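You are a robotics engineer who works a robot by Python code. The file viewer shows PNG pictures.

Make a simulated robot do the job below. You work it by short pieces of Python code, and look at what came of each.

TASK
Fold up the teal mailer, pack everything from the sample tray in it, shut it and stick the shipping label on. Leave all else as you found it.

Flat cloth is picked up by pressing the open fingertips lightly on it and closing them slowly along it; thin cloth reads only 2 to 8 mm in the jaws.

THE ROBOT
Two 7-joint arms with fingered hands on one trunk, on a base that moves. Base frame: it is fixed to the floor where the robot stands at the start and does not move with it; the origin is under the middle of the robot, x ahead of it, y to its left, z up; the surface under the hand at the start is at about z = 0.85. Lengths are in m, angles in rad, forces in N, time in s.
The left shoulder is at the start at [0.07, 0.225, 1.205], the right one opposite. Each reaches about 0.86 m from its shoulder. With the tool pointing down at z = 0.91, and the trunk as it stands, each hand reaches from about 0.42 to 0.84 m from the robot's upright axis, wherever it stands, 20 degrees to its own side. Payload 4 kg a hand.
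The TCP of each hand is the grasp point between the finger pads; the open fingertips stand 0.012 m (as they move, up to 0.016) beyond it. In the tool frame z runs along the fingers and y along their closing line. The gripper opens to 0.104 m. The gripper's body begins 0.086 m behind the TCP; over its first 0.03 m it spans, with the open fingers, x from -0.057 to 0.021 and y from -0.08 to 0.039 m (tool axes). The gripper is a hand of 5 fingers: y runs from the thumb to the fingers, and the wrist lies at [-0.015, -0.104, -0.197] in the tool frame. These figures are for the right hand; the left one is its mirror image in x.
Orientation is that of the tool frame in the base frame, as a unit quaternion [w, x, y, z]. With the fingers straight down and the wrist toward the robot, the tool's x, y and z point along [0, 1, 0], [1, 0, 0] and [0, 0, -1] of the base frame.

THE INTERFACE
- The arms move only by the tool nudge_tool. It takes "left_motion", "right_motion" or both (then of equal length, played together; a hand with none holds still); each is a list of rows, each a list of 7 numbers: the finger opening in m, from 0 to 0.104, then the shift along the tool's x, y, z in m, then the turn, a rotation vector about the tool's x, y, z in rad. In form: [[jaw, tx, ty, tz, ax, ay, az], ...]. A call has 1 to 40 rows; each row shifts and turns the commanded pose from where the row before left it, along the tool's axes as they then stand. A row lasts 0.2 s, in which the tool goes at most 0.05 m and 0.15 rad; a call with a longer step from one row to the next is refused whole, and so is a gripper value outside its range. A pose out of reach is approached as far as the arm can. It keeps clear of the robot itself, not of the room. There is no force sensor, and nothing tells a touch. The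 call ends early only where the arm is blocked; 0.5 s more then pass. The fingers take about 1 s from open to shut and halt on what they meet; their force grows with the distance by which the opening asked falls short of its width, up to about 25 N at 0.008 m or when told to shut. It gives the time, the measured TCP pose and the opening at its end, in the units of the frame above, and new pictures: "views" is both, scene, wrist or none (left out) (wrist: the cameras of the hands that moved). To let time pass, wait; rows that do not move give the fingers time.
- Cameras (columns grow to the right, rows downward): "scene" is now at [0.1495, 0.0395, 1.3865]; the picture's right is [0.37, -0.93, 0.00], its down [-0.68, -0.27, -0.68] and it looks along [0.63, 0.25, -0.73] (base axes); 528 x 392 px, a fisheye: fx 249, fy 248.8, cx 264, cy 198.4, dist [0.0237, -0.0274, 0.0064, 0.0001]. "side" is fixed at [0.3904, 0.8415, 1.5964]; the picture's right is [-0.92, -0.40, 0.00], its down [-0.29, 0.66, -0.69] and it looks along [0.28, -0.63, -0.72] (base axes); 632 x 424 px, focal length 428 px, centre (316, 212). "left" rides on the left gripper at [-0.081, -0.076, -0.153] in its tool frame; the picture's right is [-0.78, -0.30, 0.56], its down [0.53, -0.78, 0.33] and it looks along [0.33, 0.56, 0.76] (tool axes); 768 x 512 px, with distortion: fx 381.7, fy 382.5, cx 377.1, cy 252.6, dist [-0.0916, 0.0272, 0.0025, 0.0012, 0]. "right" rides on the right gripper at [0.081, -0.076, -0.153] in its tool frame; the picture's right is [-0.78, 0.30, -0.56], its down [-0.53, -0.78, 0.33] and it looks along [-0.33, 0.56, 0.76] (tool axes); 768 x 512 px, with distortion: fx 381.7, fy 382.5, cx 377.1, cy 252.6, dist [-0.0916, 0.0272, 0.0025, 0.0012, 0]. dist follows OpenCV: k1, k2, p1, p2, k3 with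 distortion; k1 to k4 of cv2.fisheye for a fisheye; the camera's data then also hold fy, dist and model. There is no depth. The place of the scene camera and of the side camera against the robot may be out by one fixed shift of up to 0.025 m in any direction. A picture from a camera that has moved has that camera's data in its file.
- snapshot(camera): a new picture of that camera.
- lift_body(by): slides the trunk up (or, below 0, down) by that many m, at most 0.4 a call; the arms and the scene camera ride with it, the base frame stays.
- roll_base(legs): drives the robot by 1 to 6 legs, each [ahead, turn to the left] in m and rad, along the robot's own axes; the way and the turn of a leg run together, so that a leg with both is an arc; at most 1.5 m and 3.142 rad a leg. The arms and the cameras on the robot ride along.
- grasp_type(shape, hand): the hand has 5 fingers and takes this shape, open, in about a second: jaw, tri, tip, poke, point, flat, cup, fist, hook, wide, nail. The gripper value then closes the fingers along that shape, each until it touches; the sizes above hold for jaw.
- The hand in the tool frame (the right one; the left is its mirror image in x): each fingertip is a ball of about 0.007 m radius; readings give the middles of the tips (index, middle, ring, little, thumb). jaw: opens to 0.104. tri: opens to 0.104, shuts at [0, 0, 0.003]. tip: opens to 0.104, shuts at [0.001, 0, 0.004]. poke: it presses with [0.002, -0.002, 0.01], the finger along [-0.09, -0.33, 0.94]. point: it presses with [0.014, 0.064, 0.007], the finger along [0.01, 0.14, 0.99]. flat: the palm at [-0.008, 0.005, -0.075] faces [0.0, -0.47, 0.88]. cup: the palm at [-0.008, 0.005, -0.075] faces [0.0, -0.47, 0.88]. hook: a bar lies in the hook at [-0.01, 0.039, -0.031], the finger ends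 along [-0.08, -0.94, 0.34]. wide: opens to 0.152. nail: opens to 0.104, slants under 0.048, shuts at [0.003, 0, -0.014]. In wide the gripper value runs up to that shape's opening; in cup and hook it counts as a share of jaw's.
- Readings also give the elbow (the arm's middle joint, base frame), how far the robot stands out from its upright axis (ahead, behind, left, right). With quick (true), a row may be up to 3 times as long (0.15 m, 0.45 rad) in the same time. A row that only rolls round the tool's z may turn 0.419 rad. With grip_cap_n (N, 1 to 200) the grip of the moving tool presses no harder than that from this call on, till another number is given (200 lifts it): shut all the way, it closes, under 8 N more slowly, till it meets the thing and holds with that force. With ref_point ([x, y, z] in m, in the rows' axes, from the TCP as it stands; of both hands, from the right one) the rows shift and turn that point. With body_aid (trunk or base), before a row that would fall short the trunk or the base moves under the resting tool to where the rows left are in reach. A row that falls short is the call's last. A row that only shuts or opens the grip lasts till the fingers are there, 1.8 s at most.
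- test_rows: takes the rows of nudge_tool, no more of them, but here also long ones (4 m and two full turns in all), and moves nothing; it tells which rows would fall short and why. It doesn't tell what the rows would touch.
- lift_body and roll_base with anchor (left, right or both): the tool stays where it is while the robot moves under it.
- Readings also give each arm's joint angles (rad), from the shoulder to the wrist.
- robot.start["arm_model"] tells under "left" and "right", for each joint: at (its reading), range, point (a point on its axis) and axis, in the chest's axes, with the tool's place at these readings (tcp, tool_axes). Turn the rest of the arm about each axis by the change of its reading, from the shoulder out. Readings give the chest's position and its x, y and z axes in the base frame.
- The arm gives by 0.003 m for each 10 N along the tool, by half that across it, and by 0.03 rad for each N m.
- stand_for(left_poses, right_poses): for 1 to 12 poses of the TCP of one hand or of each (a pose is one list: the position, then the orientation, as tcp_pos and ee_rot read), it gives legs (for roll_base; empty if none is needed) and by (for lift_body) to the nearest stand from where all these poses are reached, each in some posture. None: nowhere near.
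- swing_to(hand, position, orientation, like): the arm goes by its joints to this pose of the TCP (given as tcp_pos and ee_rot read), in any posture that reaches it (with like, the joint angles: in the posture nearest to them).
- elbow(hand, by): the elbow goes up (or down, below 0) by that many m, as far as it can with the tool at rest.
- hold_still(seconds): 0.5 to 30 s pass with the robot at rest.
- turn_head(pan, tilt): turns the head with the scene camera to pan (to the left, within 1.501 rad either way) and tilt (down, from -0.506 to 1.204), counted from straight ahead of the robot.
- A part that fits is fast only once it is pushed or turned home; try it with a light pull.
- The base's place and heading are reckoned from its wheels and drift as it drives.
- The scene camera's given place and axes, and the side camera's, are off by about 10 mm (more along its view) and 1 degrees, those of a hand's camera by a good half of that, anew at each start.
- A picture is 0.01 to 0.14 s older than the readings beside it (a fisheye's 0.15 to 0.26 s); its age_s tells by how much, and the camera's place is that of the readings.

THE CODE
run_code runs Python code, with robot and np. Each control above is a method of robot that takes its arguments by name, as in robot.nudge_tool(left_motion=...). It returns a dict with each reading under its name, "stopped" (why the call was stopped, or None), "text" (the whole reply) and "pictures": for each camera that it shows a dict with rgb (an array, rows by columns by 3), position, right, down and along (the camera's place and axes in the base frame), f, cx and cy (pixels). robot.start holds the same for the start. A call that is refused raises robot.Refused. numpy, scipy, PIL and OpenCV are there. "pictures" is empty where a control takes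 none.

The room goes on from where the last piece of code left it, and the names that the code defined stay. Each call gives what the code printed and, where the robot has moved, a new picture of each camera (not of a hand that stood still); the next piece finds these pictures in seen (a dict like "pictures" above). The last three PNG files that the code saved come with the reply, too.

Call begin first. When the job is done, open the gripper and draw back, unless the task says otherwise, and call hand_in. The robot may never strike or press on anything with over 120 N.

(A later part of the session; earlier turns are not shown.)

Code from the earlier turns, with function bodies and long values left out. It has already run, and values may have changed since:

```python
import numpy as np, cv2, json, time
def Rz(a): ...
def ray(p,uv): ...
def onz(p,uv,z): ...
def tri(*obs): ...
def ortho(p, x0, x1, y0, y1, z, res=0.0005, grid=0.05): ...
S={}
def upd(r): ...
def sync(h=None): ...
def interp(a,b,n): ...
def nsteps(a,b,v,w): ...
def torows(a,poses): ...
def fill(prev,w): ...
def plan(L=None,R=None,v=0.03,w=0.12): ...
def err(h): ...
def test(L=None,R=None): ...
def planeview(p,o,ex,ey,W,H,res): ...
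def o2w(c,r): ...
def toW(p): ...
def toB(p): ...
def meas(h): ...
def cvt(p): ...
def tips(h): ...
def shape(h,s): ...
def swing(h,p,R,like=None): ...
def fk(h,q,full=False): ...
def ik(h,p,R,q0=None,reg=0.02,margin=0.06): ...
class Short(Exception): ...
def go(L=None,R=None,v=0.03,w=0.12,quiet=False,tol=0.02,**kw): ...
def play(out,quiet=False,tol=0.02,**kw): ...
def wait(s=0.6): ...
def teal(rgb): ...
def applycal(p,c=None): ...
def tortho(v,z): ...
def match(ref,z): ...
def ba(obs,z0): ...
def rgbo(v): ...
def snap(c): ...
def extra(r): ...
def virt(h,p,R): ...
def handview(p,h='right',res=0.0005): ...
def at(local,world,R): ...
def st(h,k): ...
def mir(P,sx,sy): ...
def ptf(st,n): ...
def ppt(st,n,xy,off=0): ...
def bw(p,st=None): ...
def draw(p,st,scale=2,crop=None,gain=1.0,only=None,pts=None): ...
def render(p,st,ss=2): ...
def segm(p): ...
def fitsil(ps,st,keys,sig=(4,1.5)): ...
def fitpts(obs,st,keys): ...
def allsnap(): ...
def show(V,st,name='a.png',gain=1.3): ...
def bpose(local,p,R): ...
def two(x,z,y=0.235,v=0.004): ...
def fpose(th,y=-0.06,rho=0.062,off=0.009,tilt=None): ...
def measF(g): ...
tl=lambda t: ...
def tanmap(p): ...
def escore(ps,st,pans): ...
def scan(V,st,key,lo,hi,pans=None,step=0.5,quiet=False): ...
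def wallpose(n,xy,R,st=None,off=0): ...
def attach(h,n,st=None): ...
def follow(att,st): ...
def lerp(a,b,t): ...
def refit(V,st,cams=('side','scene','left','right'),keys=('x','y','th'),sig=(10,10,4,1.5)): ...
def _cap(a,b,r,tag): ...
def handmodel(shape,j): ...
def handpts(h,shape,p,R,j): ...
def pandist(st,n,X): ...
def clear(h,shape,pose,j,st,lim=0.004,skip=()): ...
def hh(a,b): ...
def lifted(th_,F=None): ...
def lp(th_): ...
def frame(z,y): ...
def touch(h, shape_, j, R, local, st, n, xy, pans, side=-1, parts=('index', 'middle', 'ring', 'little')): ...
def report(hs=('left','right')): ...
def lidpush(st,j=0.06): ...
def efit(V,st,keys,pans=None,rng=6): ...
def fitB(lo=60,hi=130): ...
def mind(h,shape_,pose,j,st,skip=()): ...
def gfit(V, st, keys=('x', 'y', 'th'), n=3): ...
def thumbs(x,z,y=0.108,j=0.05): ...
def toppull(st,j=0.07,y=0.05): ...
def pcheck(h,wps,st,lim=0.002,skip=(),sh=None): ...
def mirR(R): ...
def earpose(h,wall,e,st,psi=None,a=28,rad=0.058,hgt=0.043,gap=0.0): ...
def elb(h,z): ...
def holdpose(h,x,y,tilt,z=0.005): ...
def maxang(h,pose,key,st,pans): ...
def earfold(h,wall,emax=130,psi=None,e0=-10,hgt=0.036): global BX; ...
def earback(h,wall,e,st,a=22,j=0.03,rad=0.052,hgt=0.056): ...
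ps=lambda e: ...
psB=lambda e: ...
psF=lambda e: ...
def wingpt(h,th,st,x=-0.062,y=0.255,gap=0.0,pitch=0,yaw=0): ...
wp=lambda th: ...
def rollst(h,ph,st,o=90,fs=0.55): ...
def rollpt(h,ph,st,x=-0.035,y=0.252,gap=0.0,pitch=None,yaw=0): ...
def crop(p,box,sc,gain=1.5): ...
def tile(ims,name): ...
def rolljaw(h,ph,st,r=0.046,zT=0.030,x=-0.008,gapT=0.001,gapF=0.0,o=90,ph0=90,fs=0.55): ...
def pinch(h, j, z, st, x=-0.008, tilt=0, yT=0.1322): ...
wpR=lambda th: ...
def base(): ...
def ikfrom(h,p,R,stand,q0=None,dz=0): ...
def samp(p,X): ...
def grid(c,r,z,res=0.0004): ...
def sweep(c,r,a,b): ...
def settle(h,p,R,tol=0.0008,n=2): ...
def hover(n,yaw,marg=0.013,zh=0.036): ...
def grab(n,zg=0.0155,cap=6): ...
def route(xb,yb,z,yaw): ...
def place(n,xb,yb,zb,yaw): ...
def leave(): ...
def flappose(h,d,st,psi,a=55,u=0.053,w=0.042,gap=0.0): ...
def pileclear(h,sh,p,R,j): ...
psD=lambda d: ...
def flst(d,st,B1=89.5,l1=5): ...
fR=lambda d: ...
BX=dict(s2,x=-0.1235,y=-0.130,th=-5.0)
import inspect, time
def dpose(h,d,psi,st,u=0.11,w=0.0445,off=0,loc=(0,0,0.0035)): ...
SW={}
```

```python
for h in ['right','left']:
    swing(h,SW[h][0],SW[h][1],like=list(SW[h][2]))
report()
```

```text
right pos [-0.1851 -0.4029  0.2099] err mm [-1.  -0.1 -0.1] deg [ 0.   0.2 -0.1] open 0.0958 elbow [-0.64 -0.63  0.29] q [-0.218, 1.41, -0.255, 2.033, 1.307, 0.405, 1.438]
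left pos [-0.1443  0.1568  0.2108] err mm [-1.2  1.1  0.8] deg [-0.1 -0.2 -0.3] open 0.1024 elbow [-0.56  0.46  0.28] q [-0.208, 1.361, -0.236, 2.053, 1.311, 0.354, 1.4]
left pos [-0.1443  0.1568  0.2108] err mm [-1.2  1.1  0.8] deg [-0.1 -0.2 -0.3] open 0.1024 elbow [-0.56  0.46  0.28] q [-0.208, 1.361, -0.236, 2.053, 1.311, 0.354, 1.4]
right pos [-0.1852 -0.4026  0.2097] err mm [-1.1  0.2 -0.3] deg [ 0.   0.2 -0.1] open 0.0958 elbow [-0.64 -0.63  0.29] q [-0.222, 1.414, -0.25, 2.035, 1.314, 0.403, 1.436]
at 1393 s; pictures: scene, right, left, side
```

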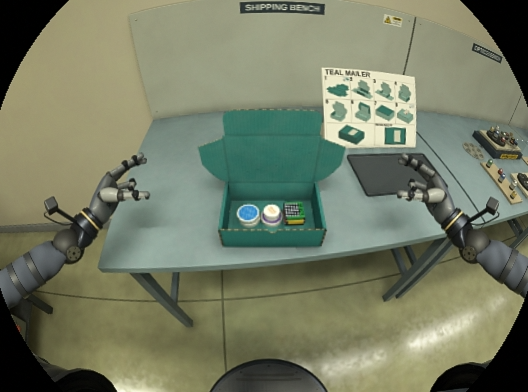

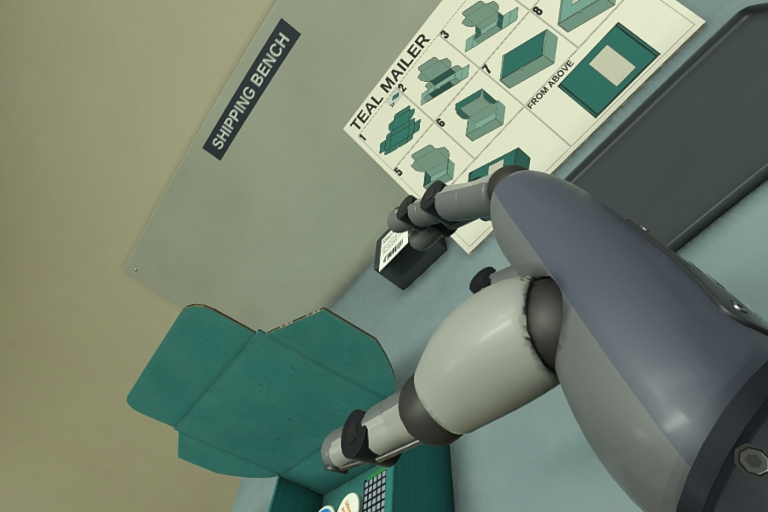

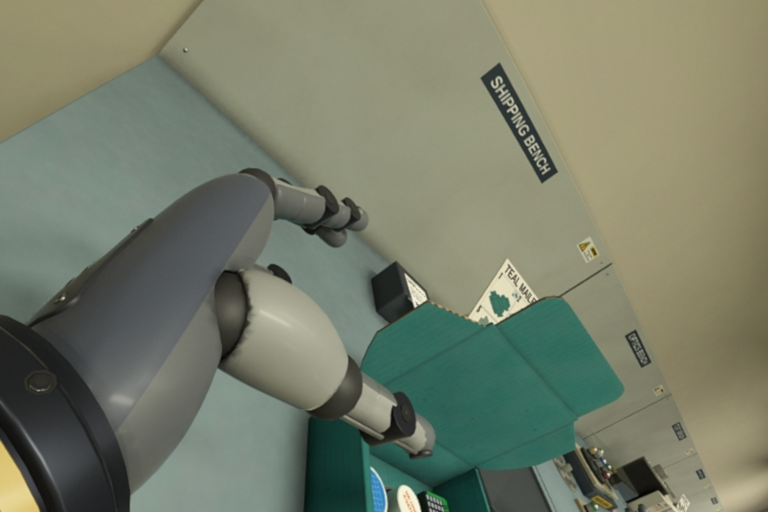

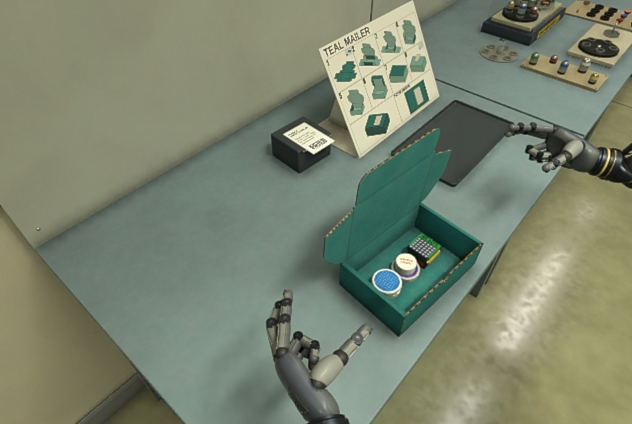

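```python
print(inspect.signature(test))
def boxv(v,st=None):
    st=st or BX
    return Rz(st['th'])@np.array(v,float)
def dpath(seq,st,j=0.0,**k):
    return {('L' if h=='left' else 'R'):[(*dpose(h,d,psi,st,**k),j) for d,psi in seq] for h in ['left','right']}
pre={}
for h,sg in [('left',1),('right',-1)]:
    p,R=dpose(h,0,20,BX); pre['L' if h=='left' else 'R']=[(p+boxv([0,sg*0.06,0]),R,0.06)]
full=dpath([(0,20),(20,50),(40,70),(75,65),(116,48)],BX)
print(test(L=pre['L']+full['L'],R=pre['R']+full['R']))
print(pcheck('left',pre['L'],BX,0.01),pcheck('right',pre['R'],BX,0.01))
go(**pre)
V=allsnap(); show(V,BX,'a.png')
```

```text
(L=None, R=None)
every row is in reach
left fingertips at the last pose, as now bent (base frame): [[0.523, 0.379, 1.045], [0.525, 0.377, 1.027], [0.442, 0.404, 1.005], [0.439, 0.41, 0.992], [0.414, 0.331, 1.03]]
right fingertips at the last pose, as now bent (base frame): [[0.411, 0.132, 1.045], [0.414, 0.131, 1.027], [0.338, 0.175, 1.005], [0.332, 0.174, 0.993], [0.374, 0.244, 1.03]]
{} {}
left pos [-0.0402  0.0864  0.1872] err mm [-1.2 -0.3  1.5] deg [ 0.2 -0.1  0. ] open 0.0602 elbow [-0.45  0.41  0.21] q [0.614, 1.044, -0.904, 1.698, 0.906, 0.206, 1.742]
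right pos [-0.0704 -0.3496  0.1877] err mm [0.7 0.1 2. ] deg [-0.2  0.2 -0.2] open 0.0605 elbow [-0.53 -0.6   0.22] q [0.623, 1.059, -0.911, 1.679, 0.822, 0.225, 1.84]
at 1398 s; pictures: scene, right, left, side, a.png
```

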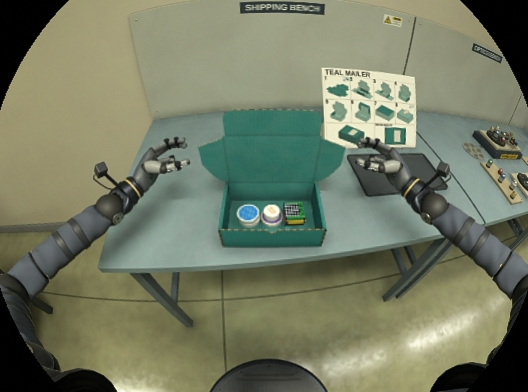

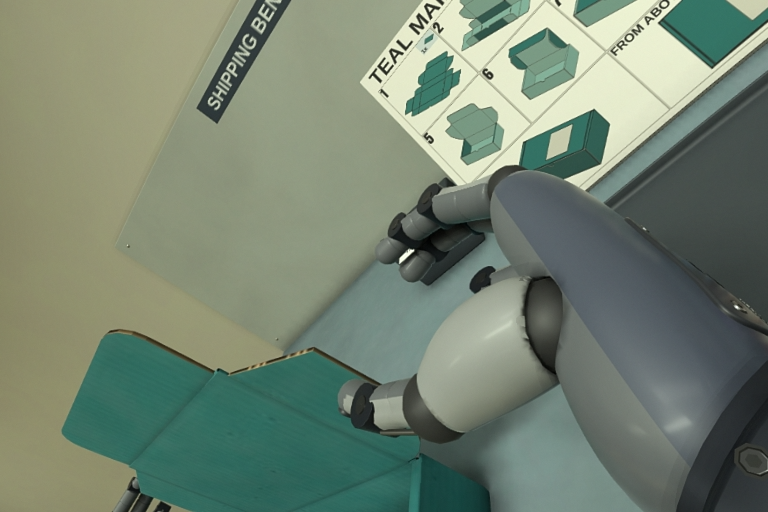

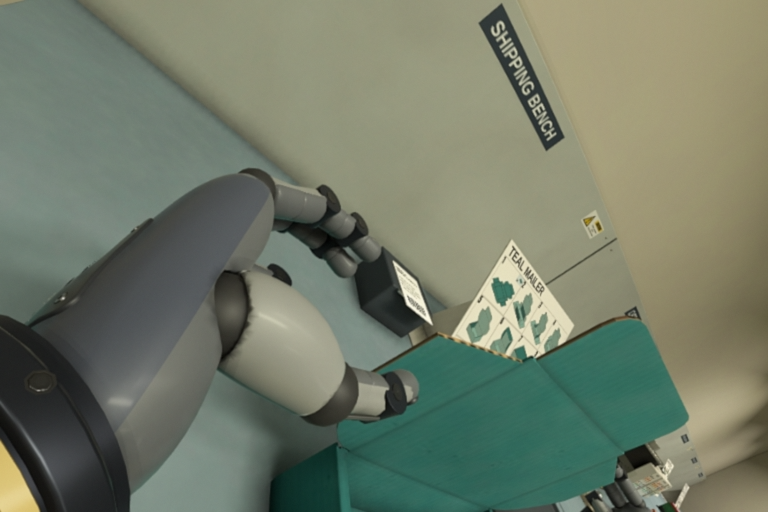

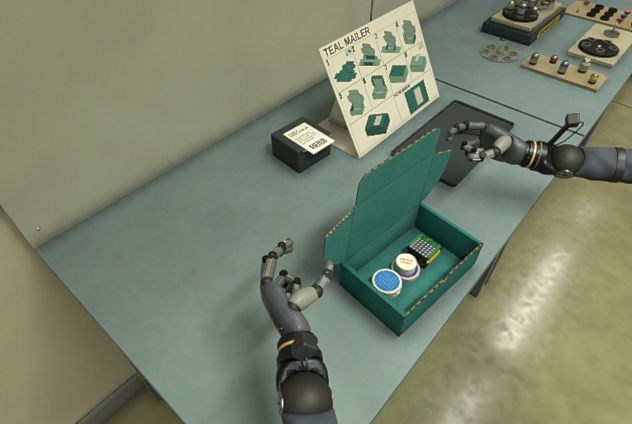

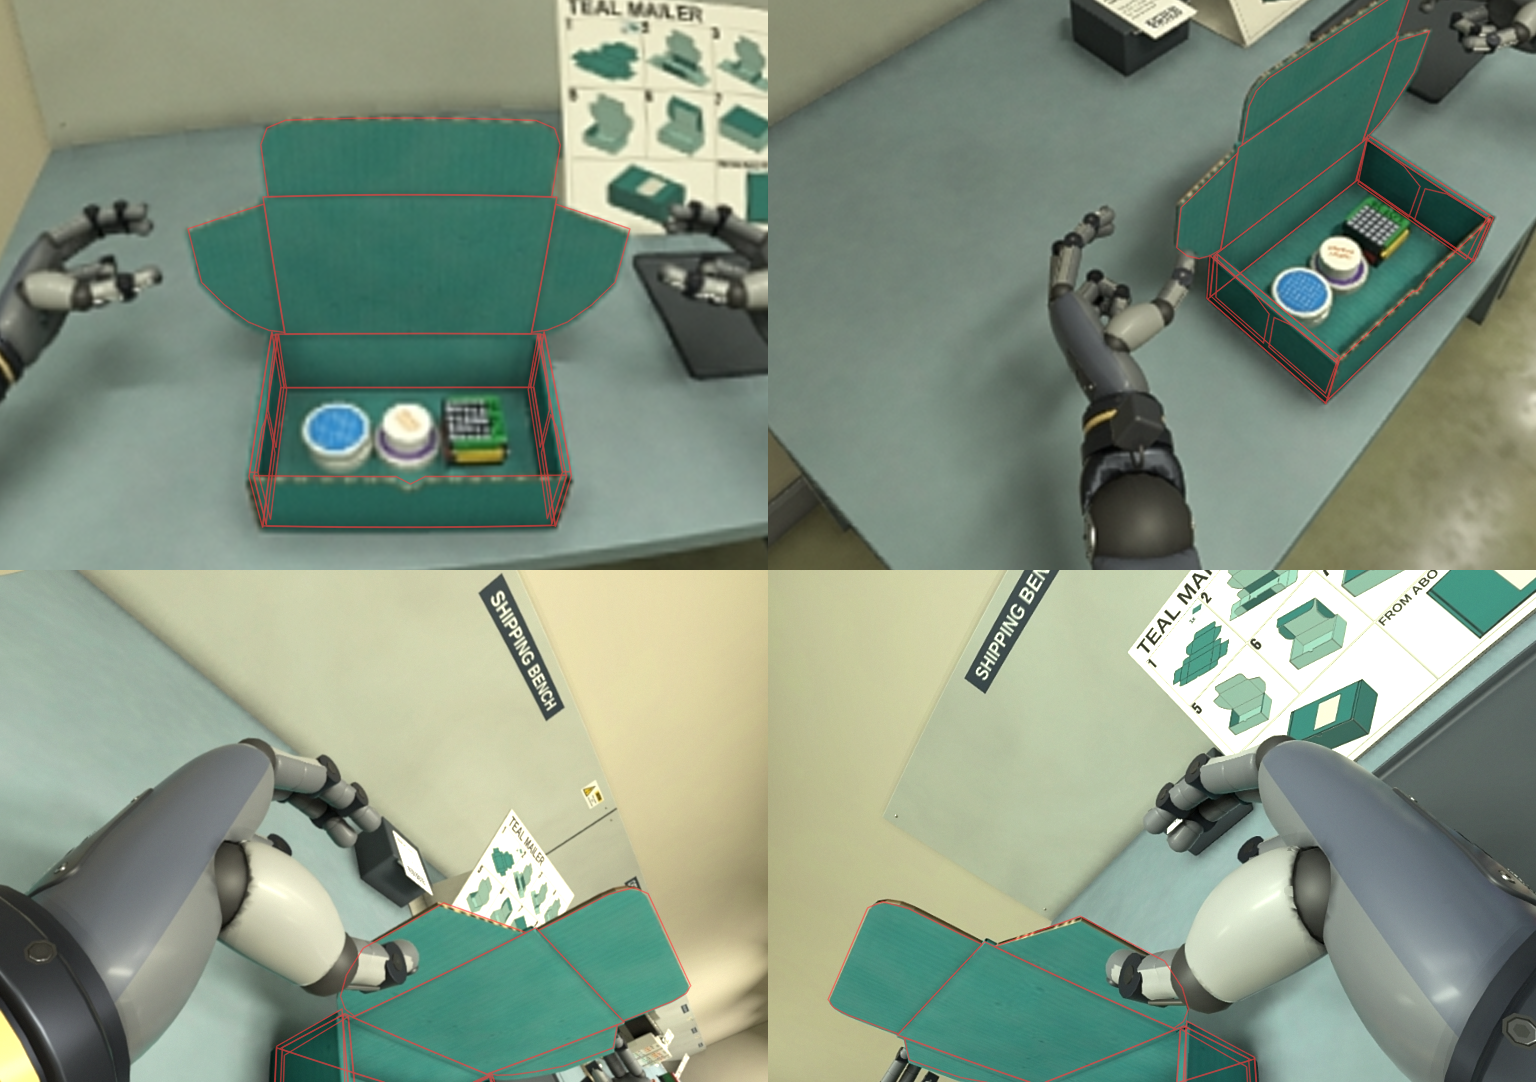

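```python
P=dpath([(0,20)],BX,j=0.06)
go(**P,v=0.015)
wait(0.5); report()
P=dpath([(0,20)],BX,j=0.02); go(**P,grip_cap_n=200,quiet=True)
P=dpath([(0,20)],BX,j=0.0); go(**P,grip_cap_n=200); wait(0.6); report()
V=allsnap(); show(V,BX,'a.png')
```

```text
left pos [-0.044   0.0272  0.186 ] err mm [-0.6  0.4  0.3] deg [ 0.2 -0.1  0. ] open 0.0603 elbow [-0.45  0.36  0.15] q [0.457, 0.82, -0.651, 1.759, 0.895, -0.014, 1.548]
right pos [-0.0655 -0.2908  0.1841] err mm [ 1.2 -0.9 -1.6] deg [-0.2  0.2 -0.2] open 0.0605 elbow [-0.52 -0.56  0.16] q [0.489, 0.867, -0.698, 1.742, 0.829, 0.031, 1.662]
left pos [-0.0439  0.0272  0.1857] err mm [-0.5  0.4  0. ] deg [ 0.2 -0.1  0. ] open 0.0603 elbow [-0.45  0.36  0.15] q [0.459, 0.82, -0.653, 1.759, 0.897, -0.012, 1.548]
right pos [-0.0653 -0.2908  0.1841] err mm [ 1.4 -0.9 -1.6] deg [-0.2  0.2 -0.2] open 0.0605 elbow [-0.52 -0.56  0.16] q [0.489, 0.867, -0.698, 1.742, 0.829, 0.031, 1.66]
left pos [-0.0438  0.026   0.1844] err mm [-0.4 -0.8 -1.3] deg [0.1 0.1 0. ] open 0.0003 elbow [-0.45  0.36  0.15] q [0.459, 0.82, -0.654, 1.759, 0.897, -0.012, 1.548]
right pos [-0.0657 -0.2889  0.1847] err mm [ 1.  1. -1.] deg [-0.1  0.   0. ] open 0.0 elbow [-0.52 -0.56  0.16] q [0.49, 0.866, -0.702, 1.742, 0.829, 0.03, 1.662]
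left pos [-0.0437  0.0258  0.1843] err mm [-0.3 -1.  -1.4] deg [ 0.2  0.1 -0. ] open 0.0003 elbow [-0.45  0.36  0.15] q [0.461, 0.82, -0.654, 1.759, 0.897, -0.014, 1.548]
right pos [-0.0656 -0.2891  0.185 ] err mm [ 1.1  0.8 -0.7] deg [-0.1  0.   0. ] open 0.0 elbow [-0.52 -0.56  0.16] q [0.49, 0.866, -0.702, 1.742, 0.829, 0.03, 1.662]
at 1404 s; pictures: scene, right, left, side, a.png
```

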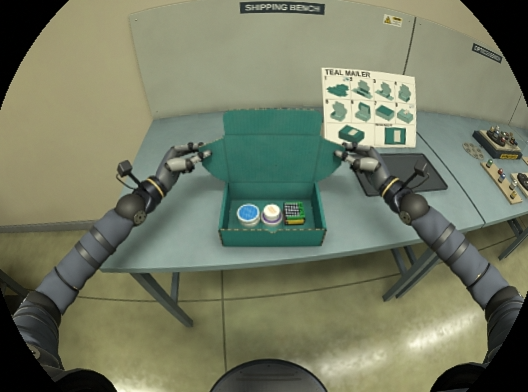

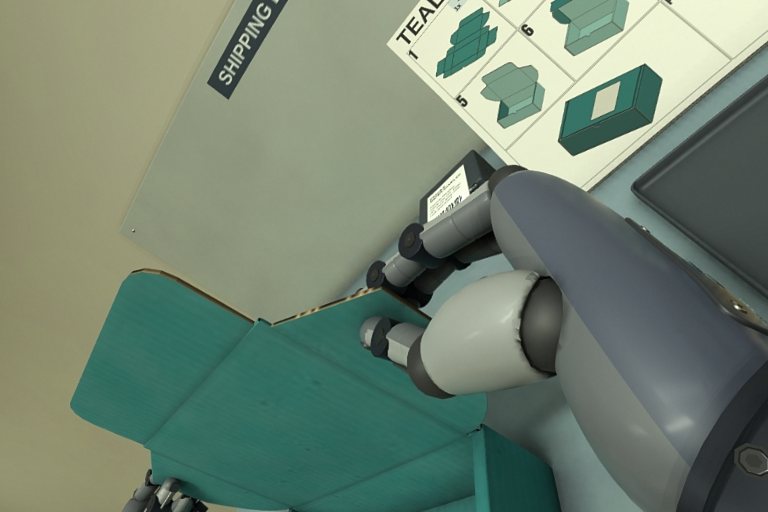

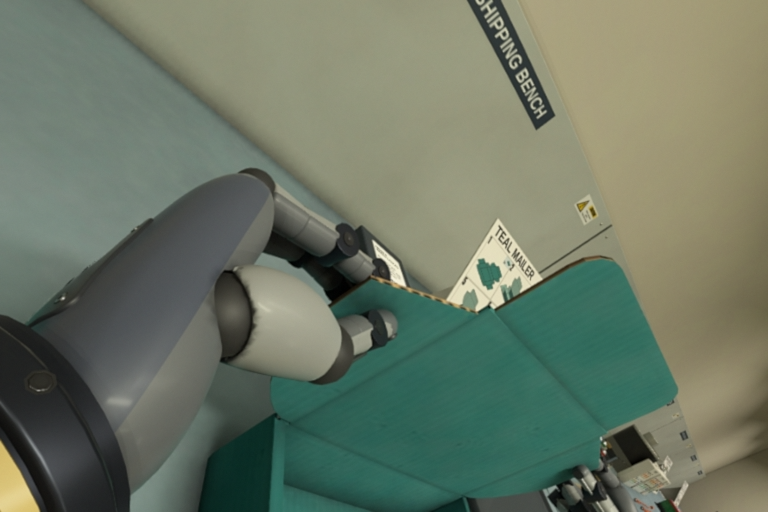

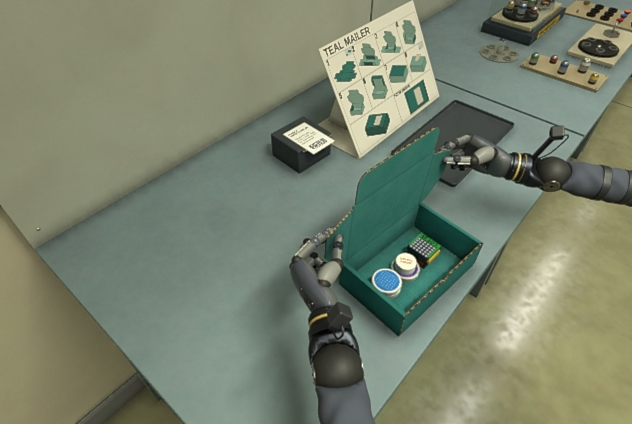

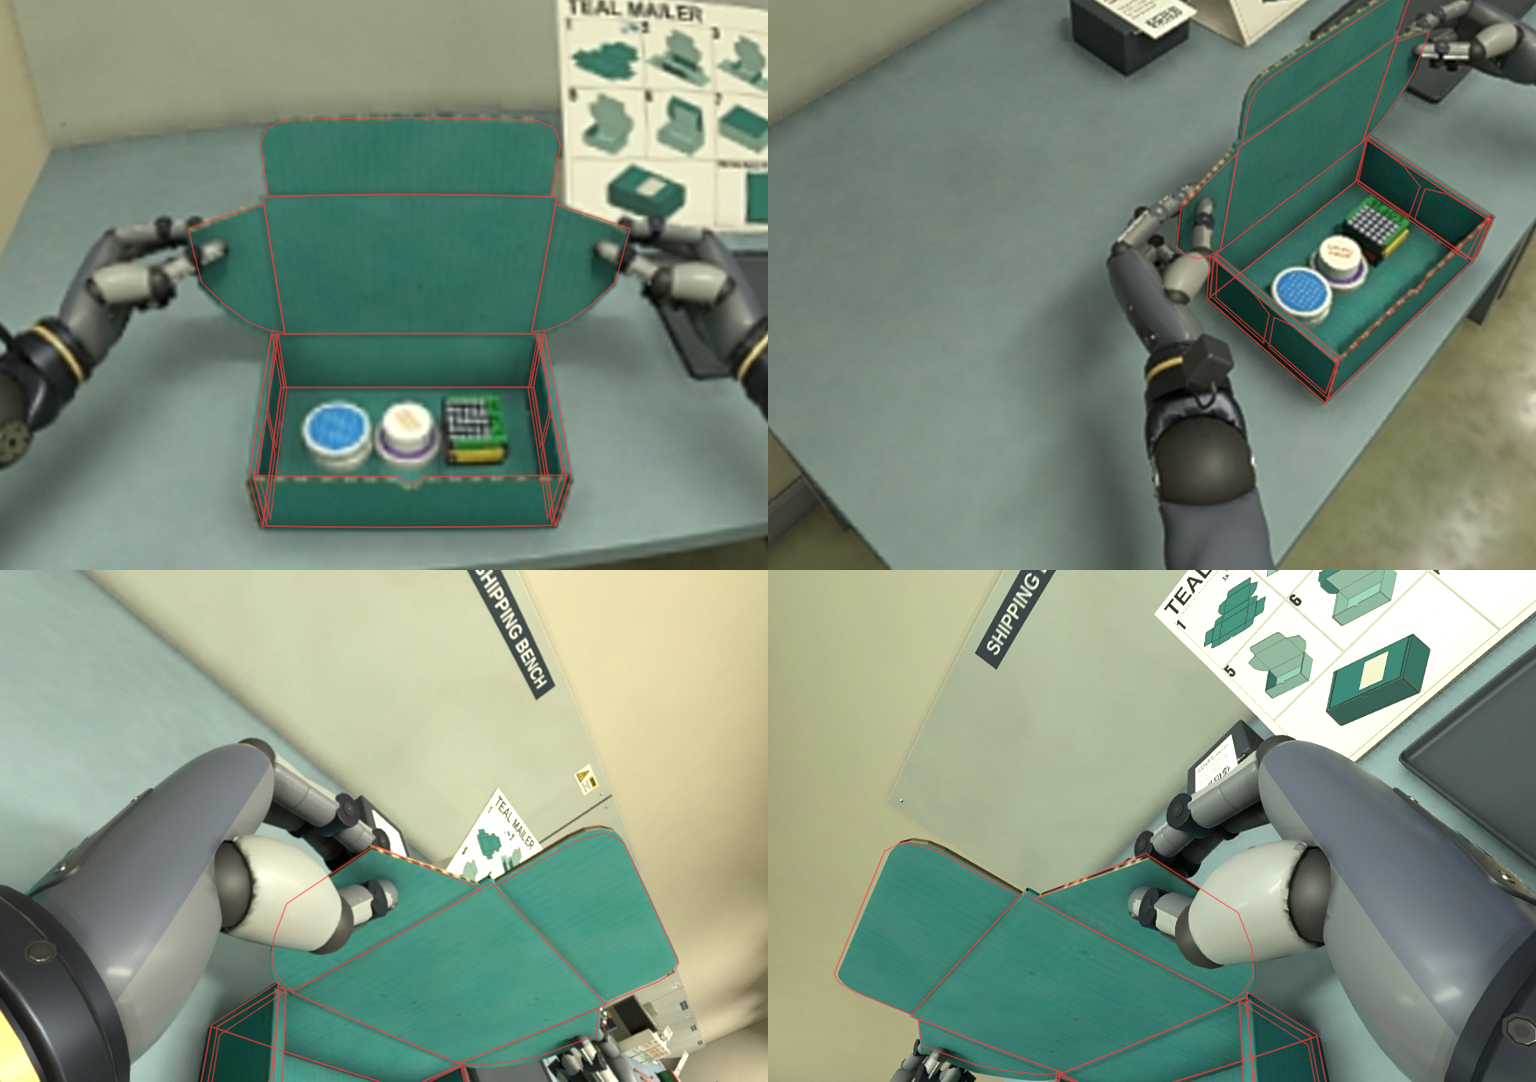

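```python
P=dpath([(3,33)],BX); go(**P,v=0.004,w=0.03)
P=dpath([(10,44),(17,51),(25,58)],BX); go(**P,v=0.004,w=0.04); wait(0.5); report()
V=allsnap(); st1=dict(BX,dL=25,dR=25); show(V,st1,'a.png')
```

```text
left pos [-0.0469  0.0264  0.1843] err mm [-0.4 -0.2 -1.1] deg [ 0.3 -0.1 -0.3] open 0.0003 elbow [-0.5   0.26  0.05] q [0.183, 0.401, -0.208, 1.89, 0.527, -0.326, 1.484]
right pos [-0.0698 -0.287   0.186 ] err mm [-0.1  2.2  0.6] deg [-0.   0.2  0.4] open 0.0 elbow [-0.55 -0.45  0.06] q [0.192, 0.463, -0.229, 1.885, 0.513, -0.302, 1.559]
left pos [-0.0647  0.0196  0.1854] err mm [-0.4 -3.1  1.2] deg [-0.   0.  -0.5] open 0.0003 elbow [-0.54  0.18  0.03] q [0.082, 0.152, -0.312, 2.025, -0.726, -0.609, 2.363]
right pos [-0.0868 -0.281   0.1833] err mm [-0.   1.8 -0.9] deg [-0.1  0.3  0.5] open 0.0 elbow [-0.58 -0.37  0.03] q [0.089, 0.209, -0.318, 2.033, -0.698, -0.628, 2.389]
left pos [-0.0645  0.0198  0.1853] err mm [-0.2 -3.   1.1] deg [-0.1  0.  -0.4] open 0.0003 elbow [-0.54  0.18  0.03] q [0.082, 0.152, -0.312, 2.025, -0.726, -0.609, 2.363]
right pos [-0.0868 -0.281   0.1834] err mm [-0.   1.8 -0.8] deg [-0.1  0.3  0.5] open 0.0 elbow [-0.58 -0.37  0.03] q [0.089, 0.209, -0.318, 2.033, -0.7, -0.628, 2.389]
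at 1411 s; pictures: scene, right, left, side, a.png
```

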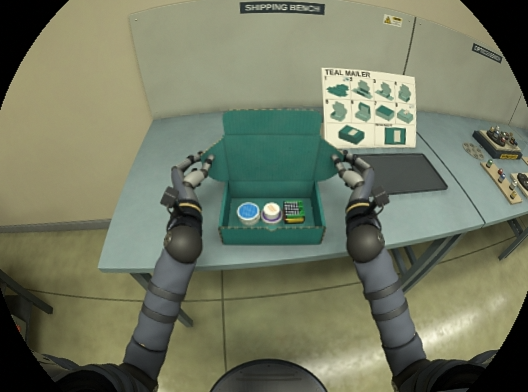

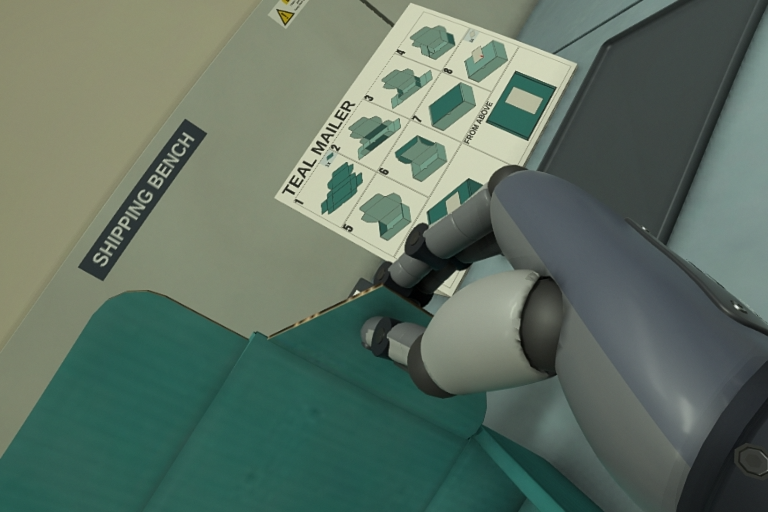

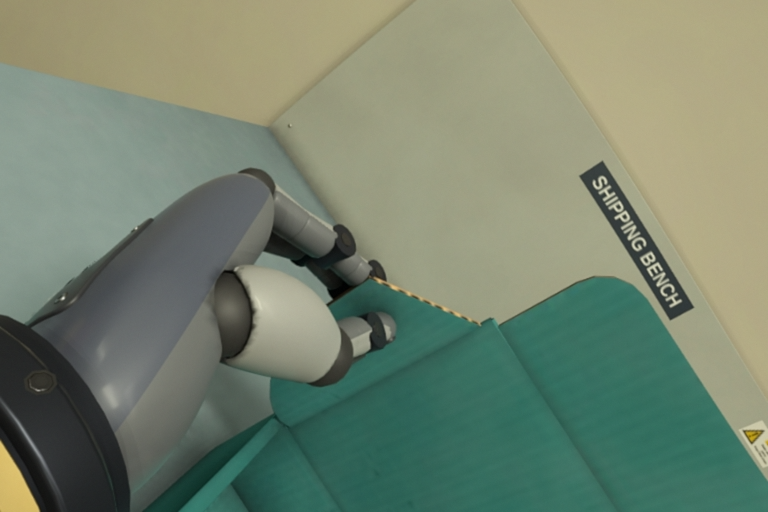

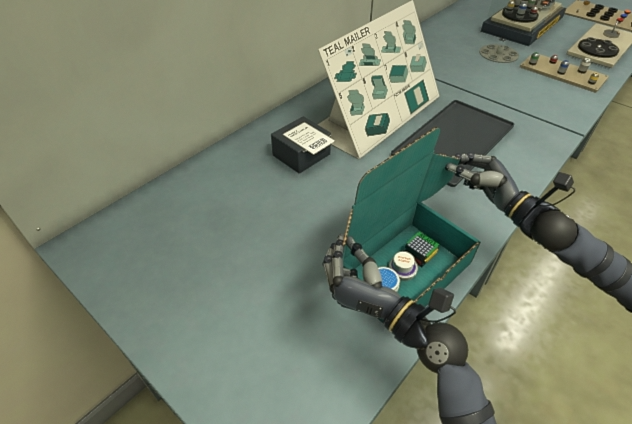

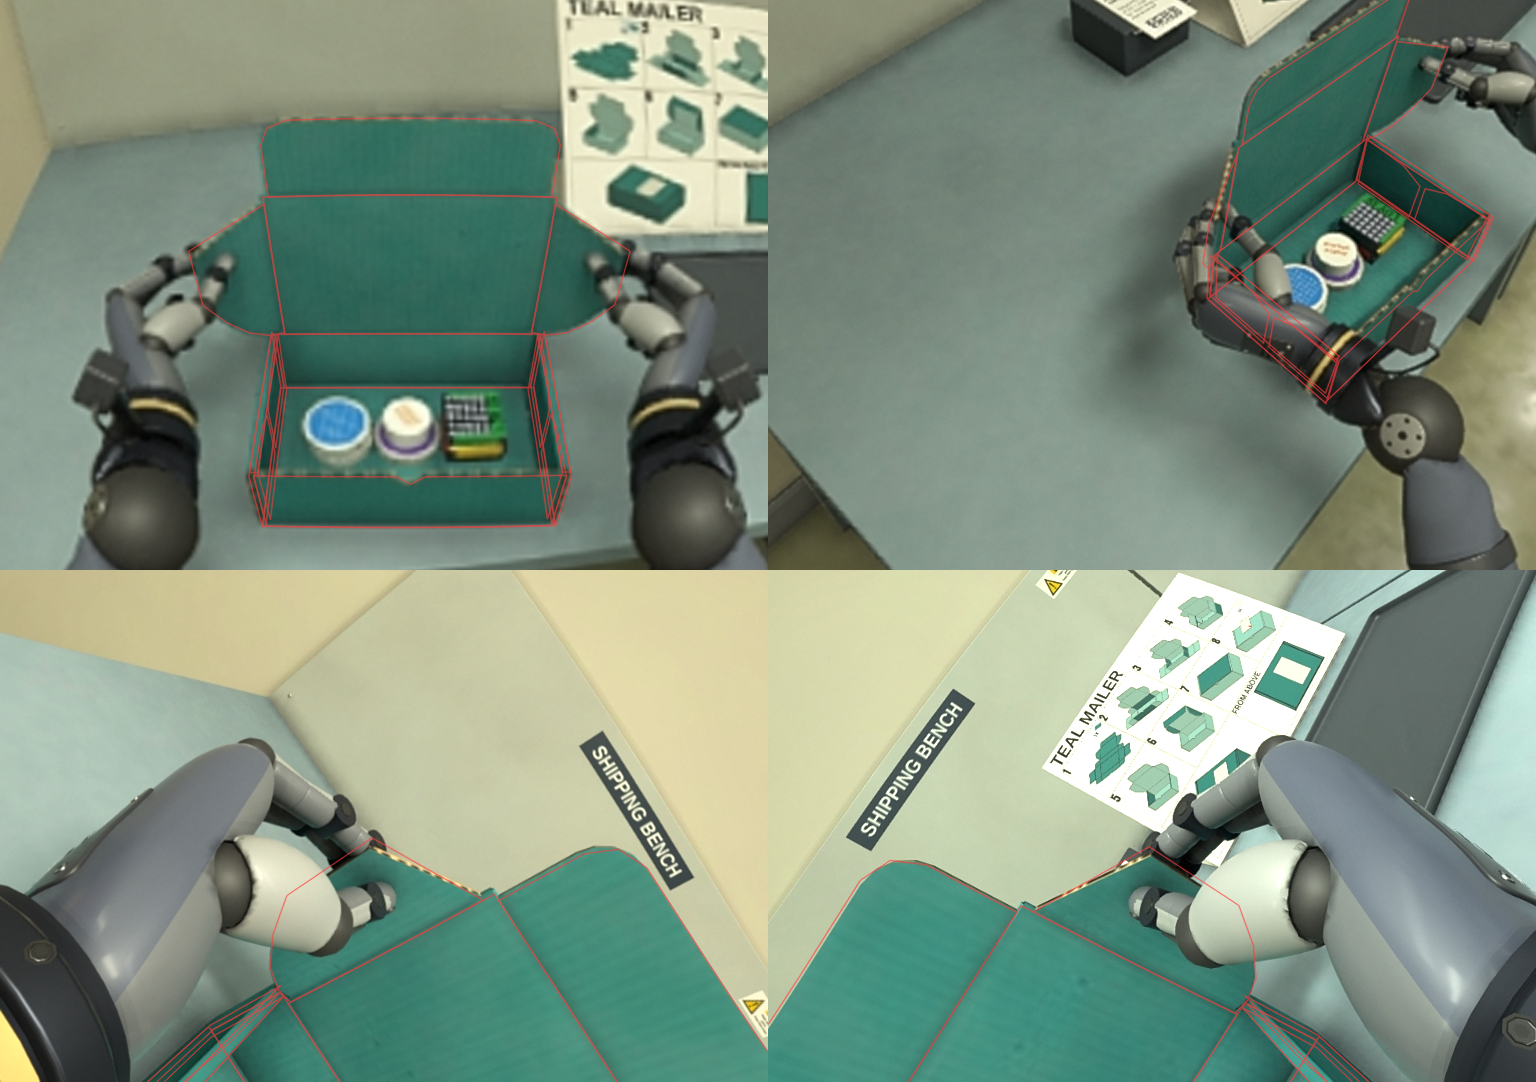

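```python
P=dpath([(35,63),(45,65),(55,65),(65,65),(75,65)],BX)
print(test(**P))
P=dpath([(35,63),(45,65),(55,65)],BX)
go(**P,v=0.003,w=0.04); wait(0.5); report()
V=allsnap(); st1=dict(BX,dL=55,dR=55); show(V,st1,'a.png')
```

```text
every row is in reach
left fingertips at the last pose, as now bent (base frame): [[0.482, 0.386, 1.041], [0.484, 0.386, 1.025], [0.433, 0.433, 1.004], [0.43, 0.436, 0.991], [0.473, 0.38, 1.033]]
right fingertips at the last pose, as now bent (base frame): [[0.38, 0.155, 1.038], [0.38, 0.155, 1.025], [0.311, 0.164, 1.004], [0.307, 0.163, 0.991], [0.378, 0.168, 1.033]]
left pos [-0.0832  0.0107  0.1828] err mm [-0.1  1.8 -0.2] deg [-0.2  0.3  0.2] open 0.0003 elbow [-0.54  0.17  0.03] q [0.087, 0.148, -0.457, 2.046, -0.986, -0.831, 2.553]
right pos [-0.1043 -0.2684  0.182 ] err mm [-0.9 -2.1 -1. ] deg [ 0.   0.2 -0.2] open 0.0 elbow [-0.58 -0.35  0.03] q [0.066, 0.148, -0.419, 2.056, -0.969, -0.796, 2.534]
left pos [-0.0835  0.0106  0.1829] err mm [-0.4  1.7 -0.1] deg [-0.2  0.3  0.2] open 0.0003 elbow [-0.54  0.17  0.03] q [0.087, 0.148, -0.457, 2.044, -0.988, -0.831, 2.553]
right pos [-0.1045 -0.2674  0.1841] err mm [-1.1 -1.1  1.1] deg [-0.1 -0.1 -0.2] open 0.0 elbow [-0.58 -0.35  0.03] q [0.066, 0.148, -0.421, 2.058, -0.97, -0.794, 2.534]
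at 1414 s; pictures: scene, right, left, side, a.png
```

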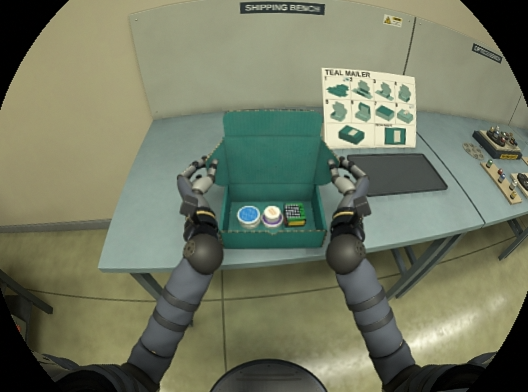

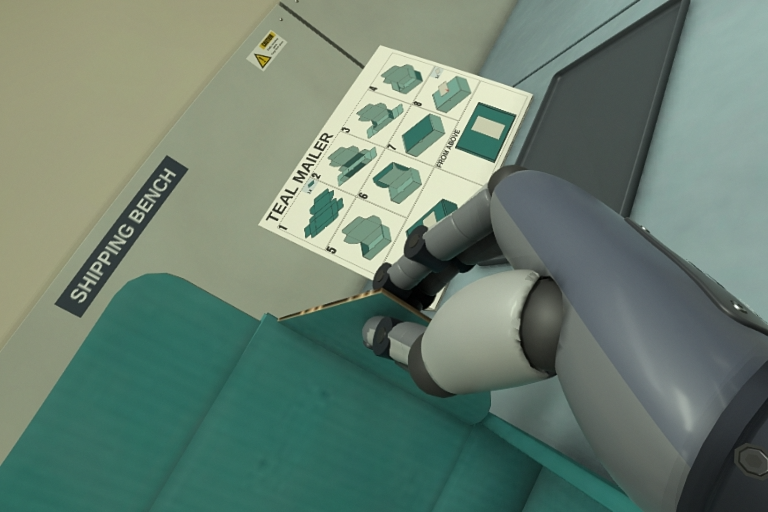

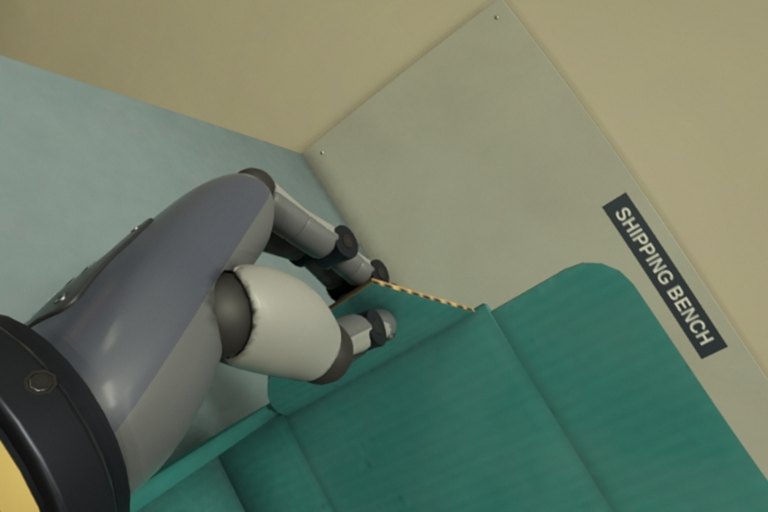

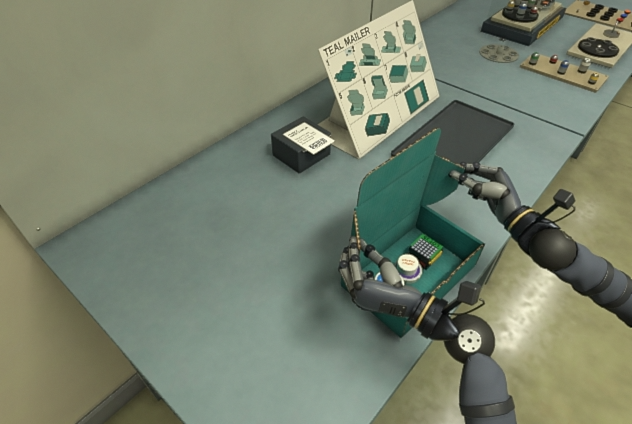

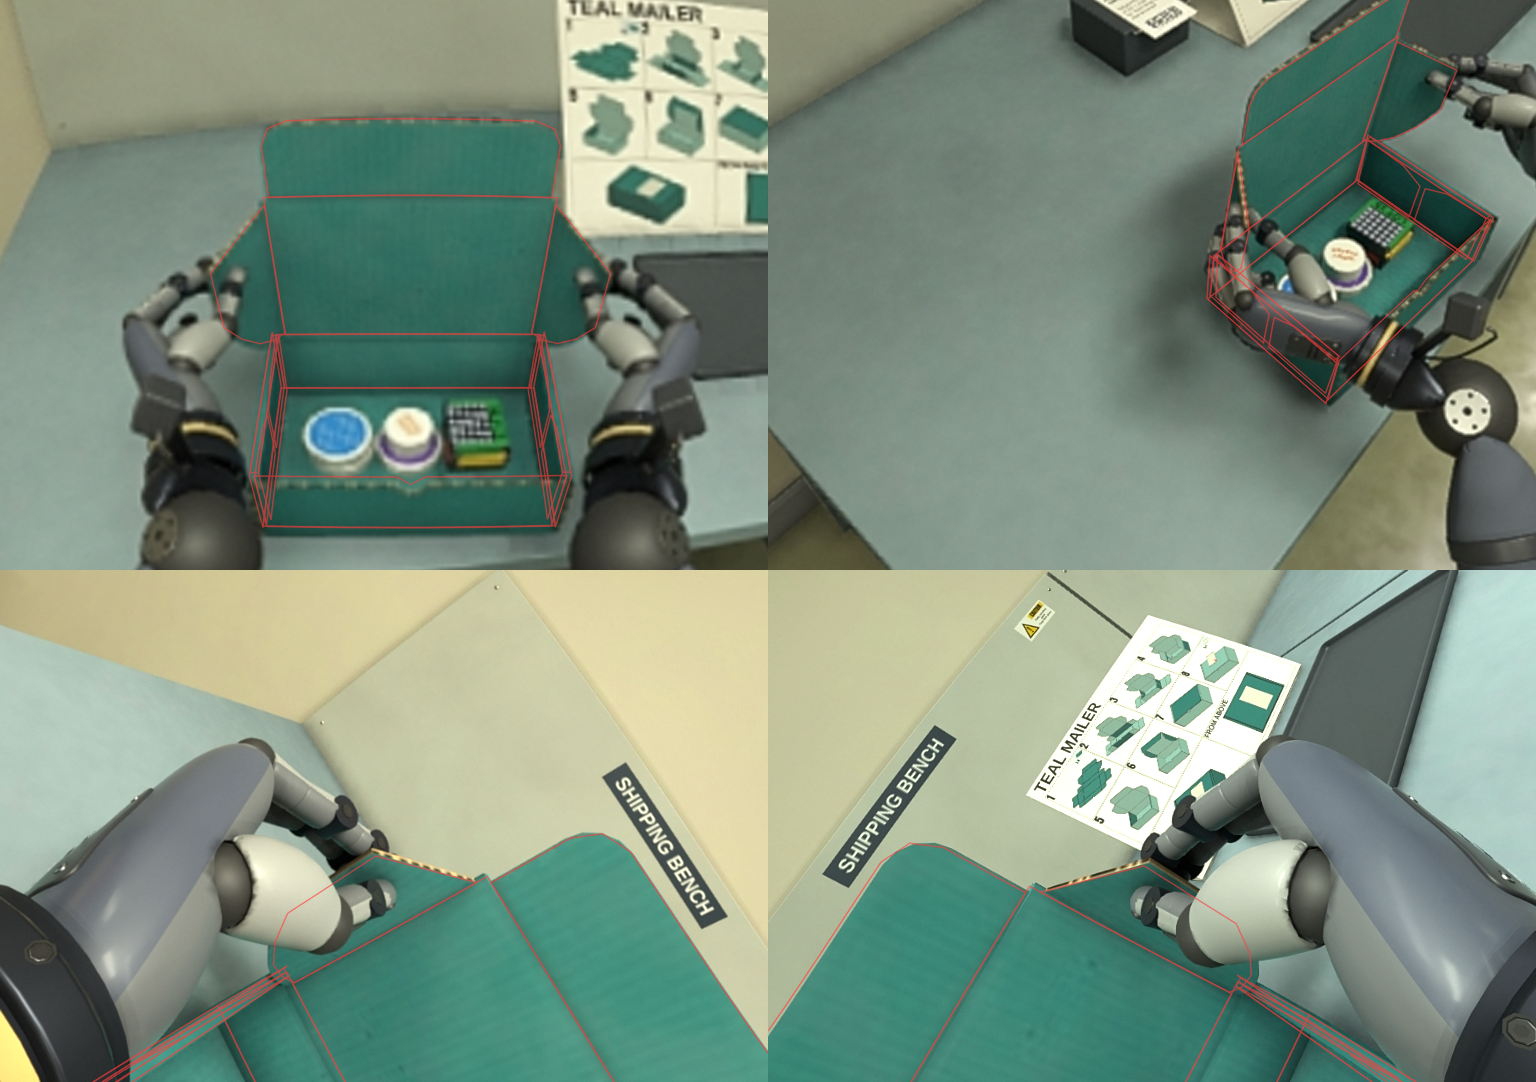

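```python
st2=dict(BX,x=BX['x']-0.001)
P=dpath([(65,65),(75,64),(86,61)],st2)
print(hh(('tri',*P['L'][-1]),('tri',*P['R'][-1])))
go(**P,v=0.003,w=0.04); wait(0.5); report()
V=allsnap(); st1=dict(BX,dL=86,dR=86); show(V,st1,'a.png')
print(np.round(tips('left'),4)); print(np.round(tips('right'),4))
```

```text
wrist/wrist 147
left pos [-0.0937 -0.0054  0.1827] err mm [-0.1  7.3  0.2] deg [-0.2  0.2  1.2] open 0.0003 elbow [-0.54  0.18  0.03] q [0.077, 0.164, -0.494, 2.063, -0.977, -0.82, 2.555]
right pos [-0.1121 -0.2491  0.1819] err mm [-1.5 -5.5 -0.6] deg [ 0.2  0.1 -1.1] open 0.0 elbow [-0.59 -0.36  0.03] q [0.056, 0.162, -0.454, 2.073, -0.953, -0.782, 2.531]
left pos [-0.0936 -0.0055  0.1827] err mm [-0.   7.2  0.2] deg [-0.2  0.2  1.2] open 0.0003 elbow [-0.54  0.18  0.03] q [0.077, 0.162, -0.494, 2.063, -0.979, -0.82, 2.555]
right pos [-0.1122 -0.2492  0.1819] err mm [-1.6 -5.5 -0.6] deg [ 0.3  0.1 -1.2] open 0.0 elbow [-0.59 -0.36  0.03] q [0.056, 0.161, -0.454, 2.073, -0.955, -0.782, 2.531]
[[-0.0875 -0.0029  0.1919]
 [-0.0883 -0.0022  0.175 ]
 [-0.1494  0.0256  0.154 ]
 [-0.1534  0.028   0.142 ]
 [-0.0958 -0.0141  0.183 ]]
[[-0.1075 -0.2508  0.191 ]
 [-0.1069 -0.2527  0.172 ]
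 [-0.1728 -0.271   0.1527]
 [-0.1767 -0.2727  0.1406]
 [-0.1128 -0.2412  0.182 ]]
at 1417 s; pictures: scene, right, left, side, a.png
```

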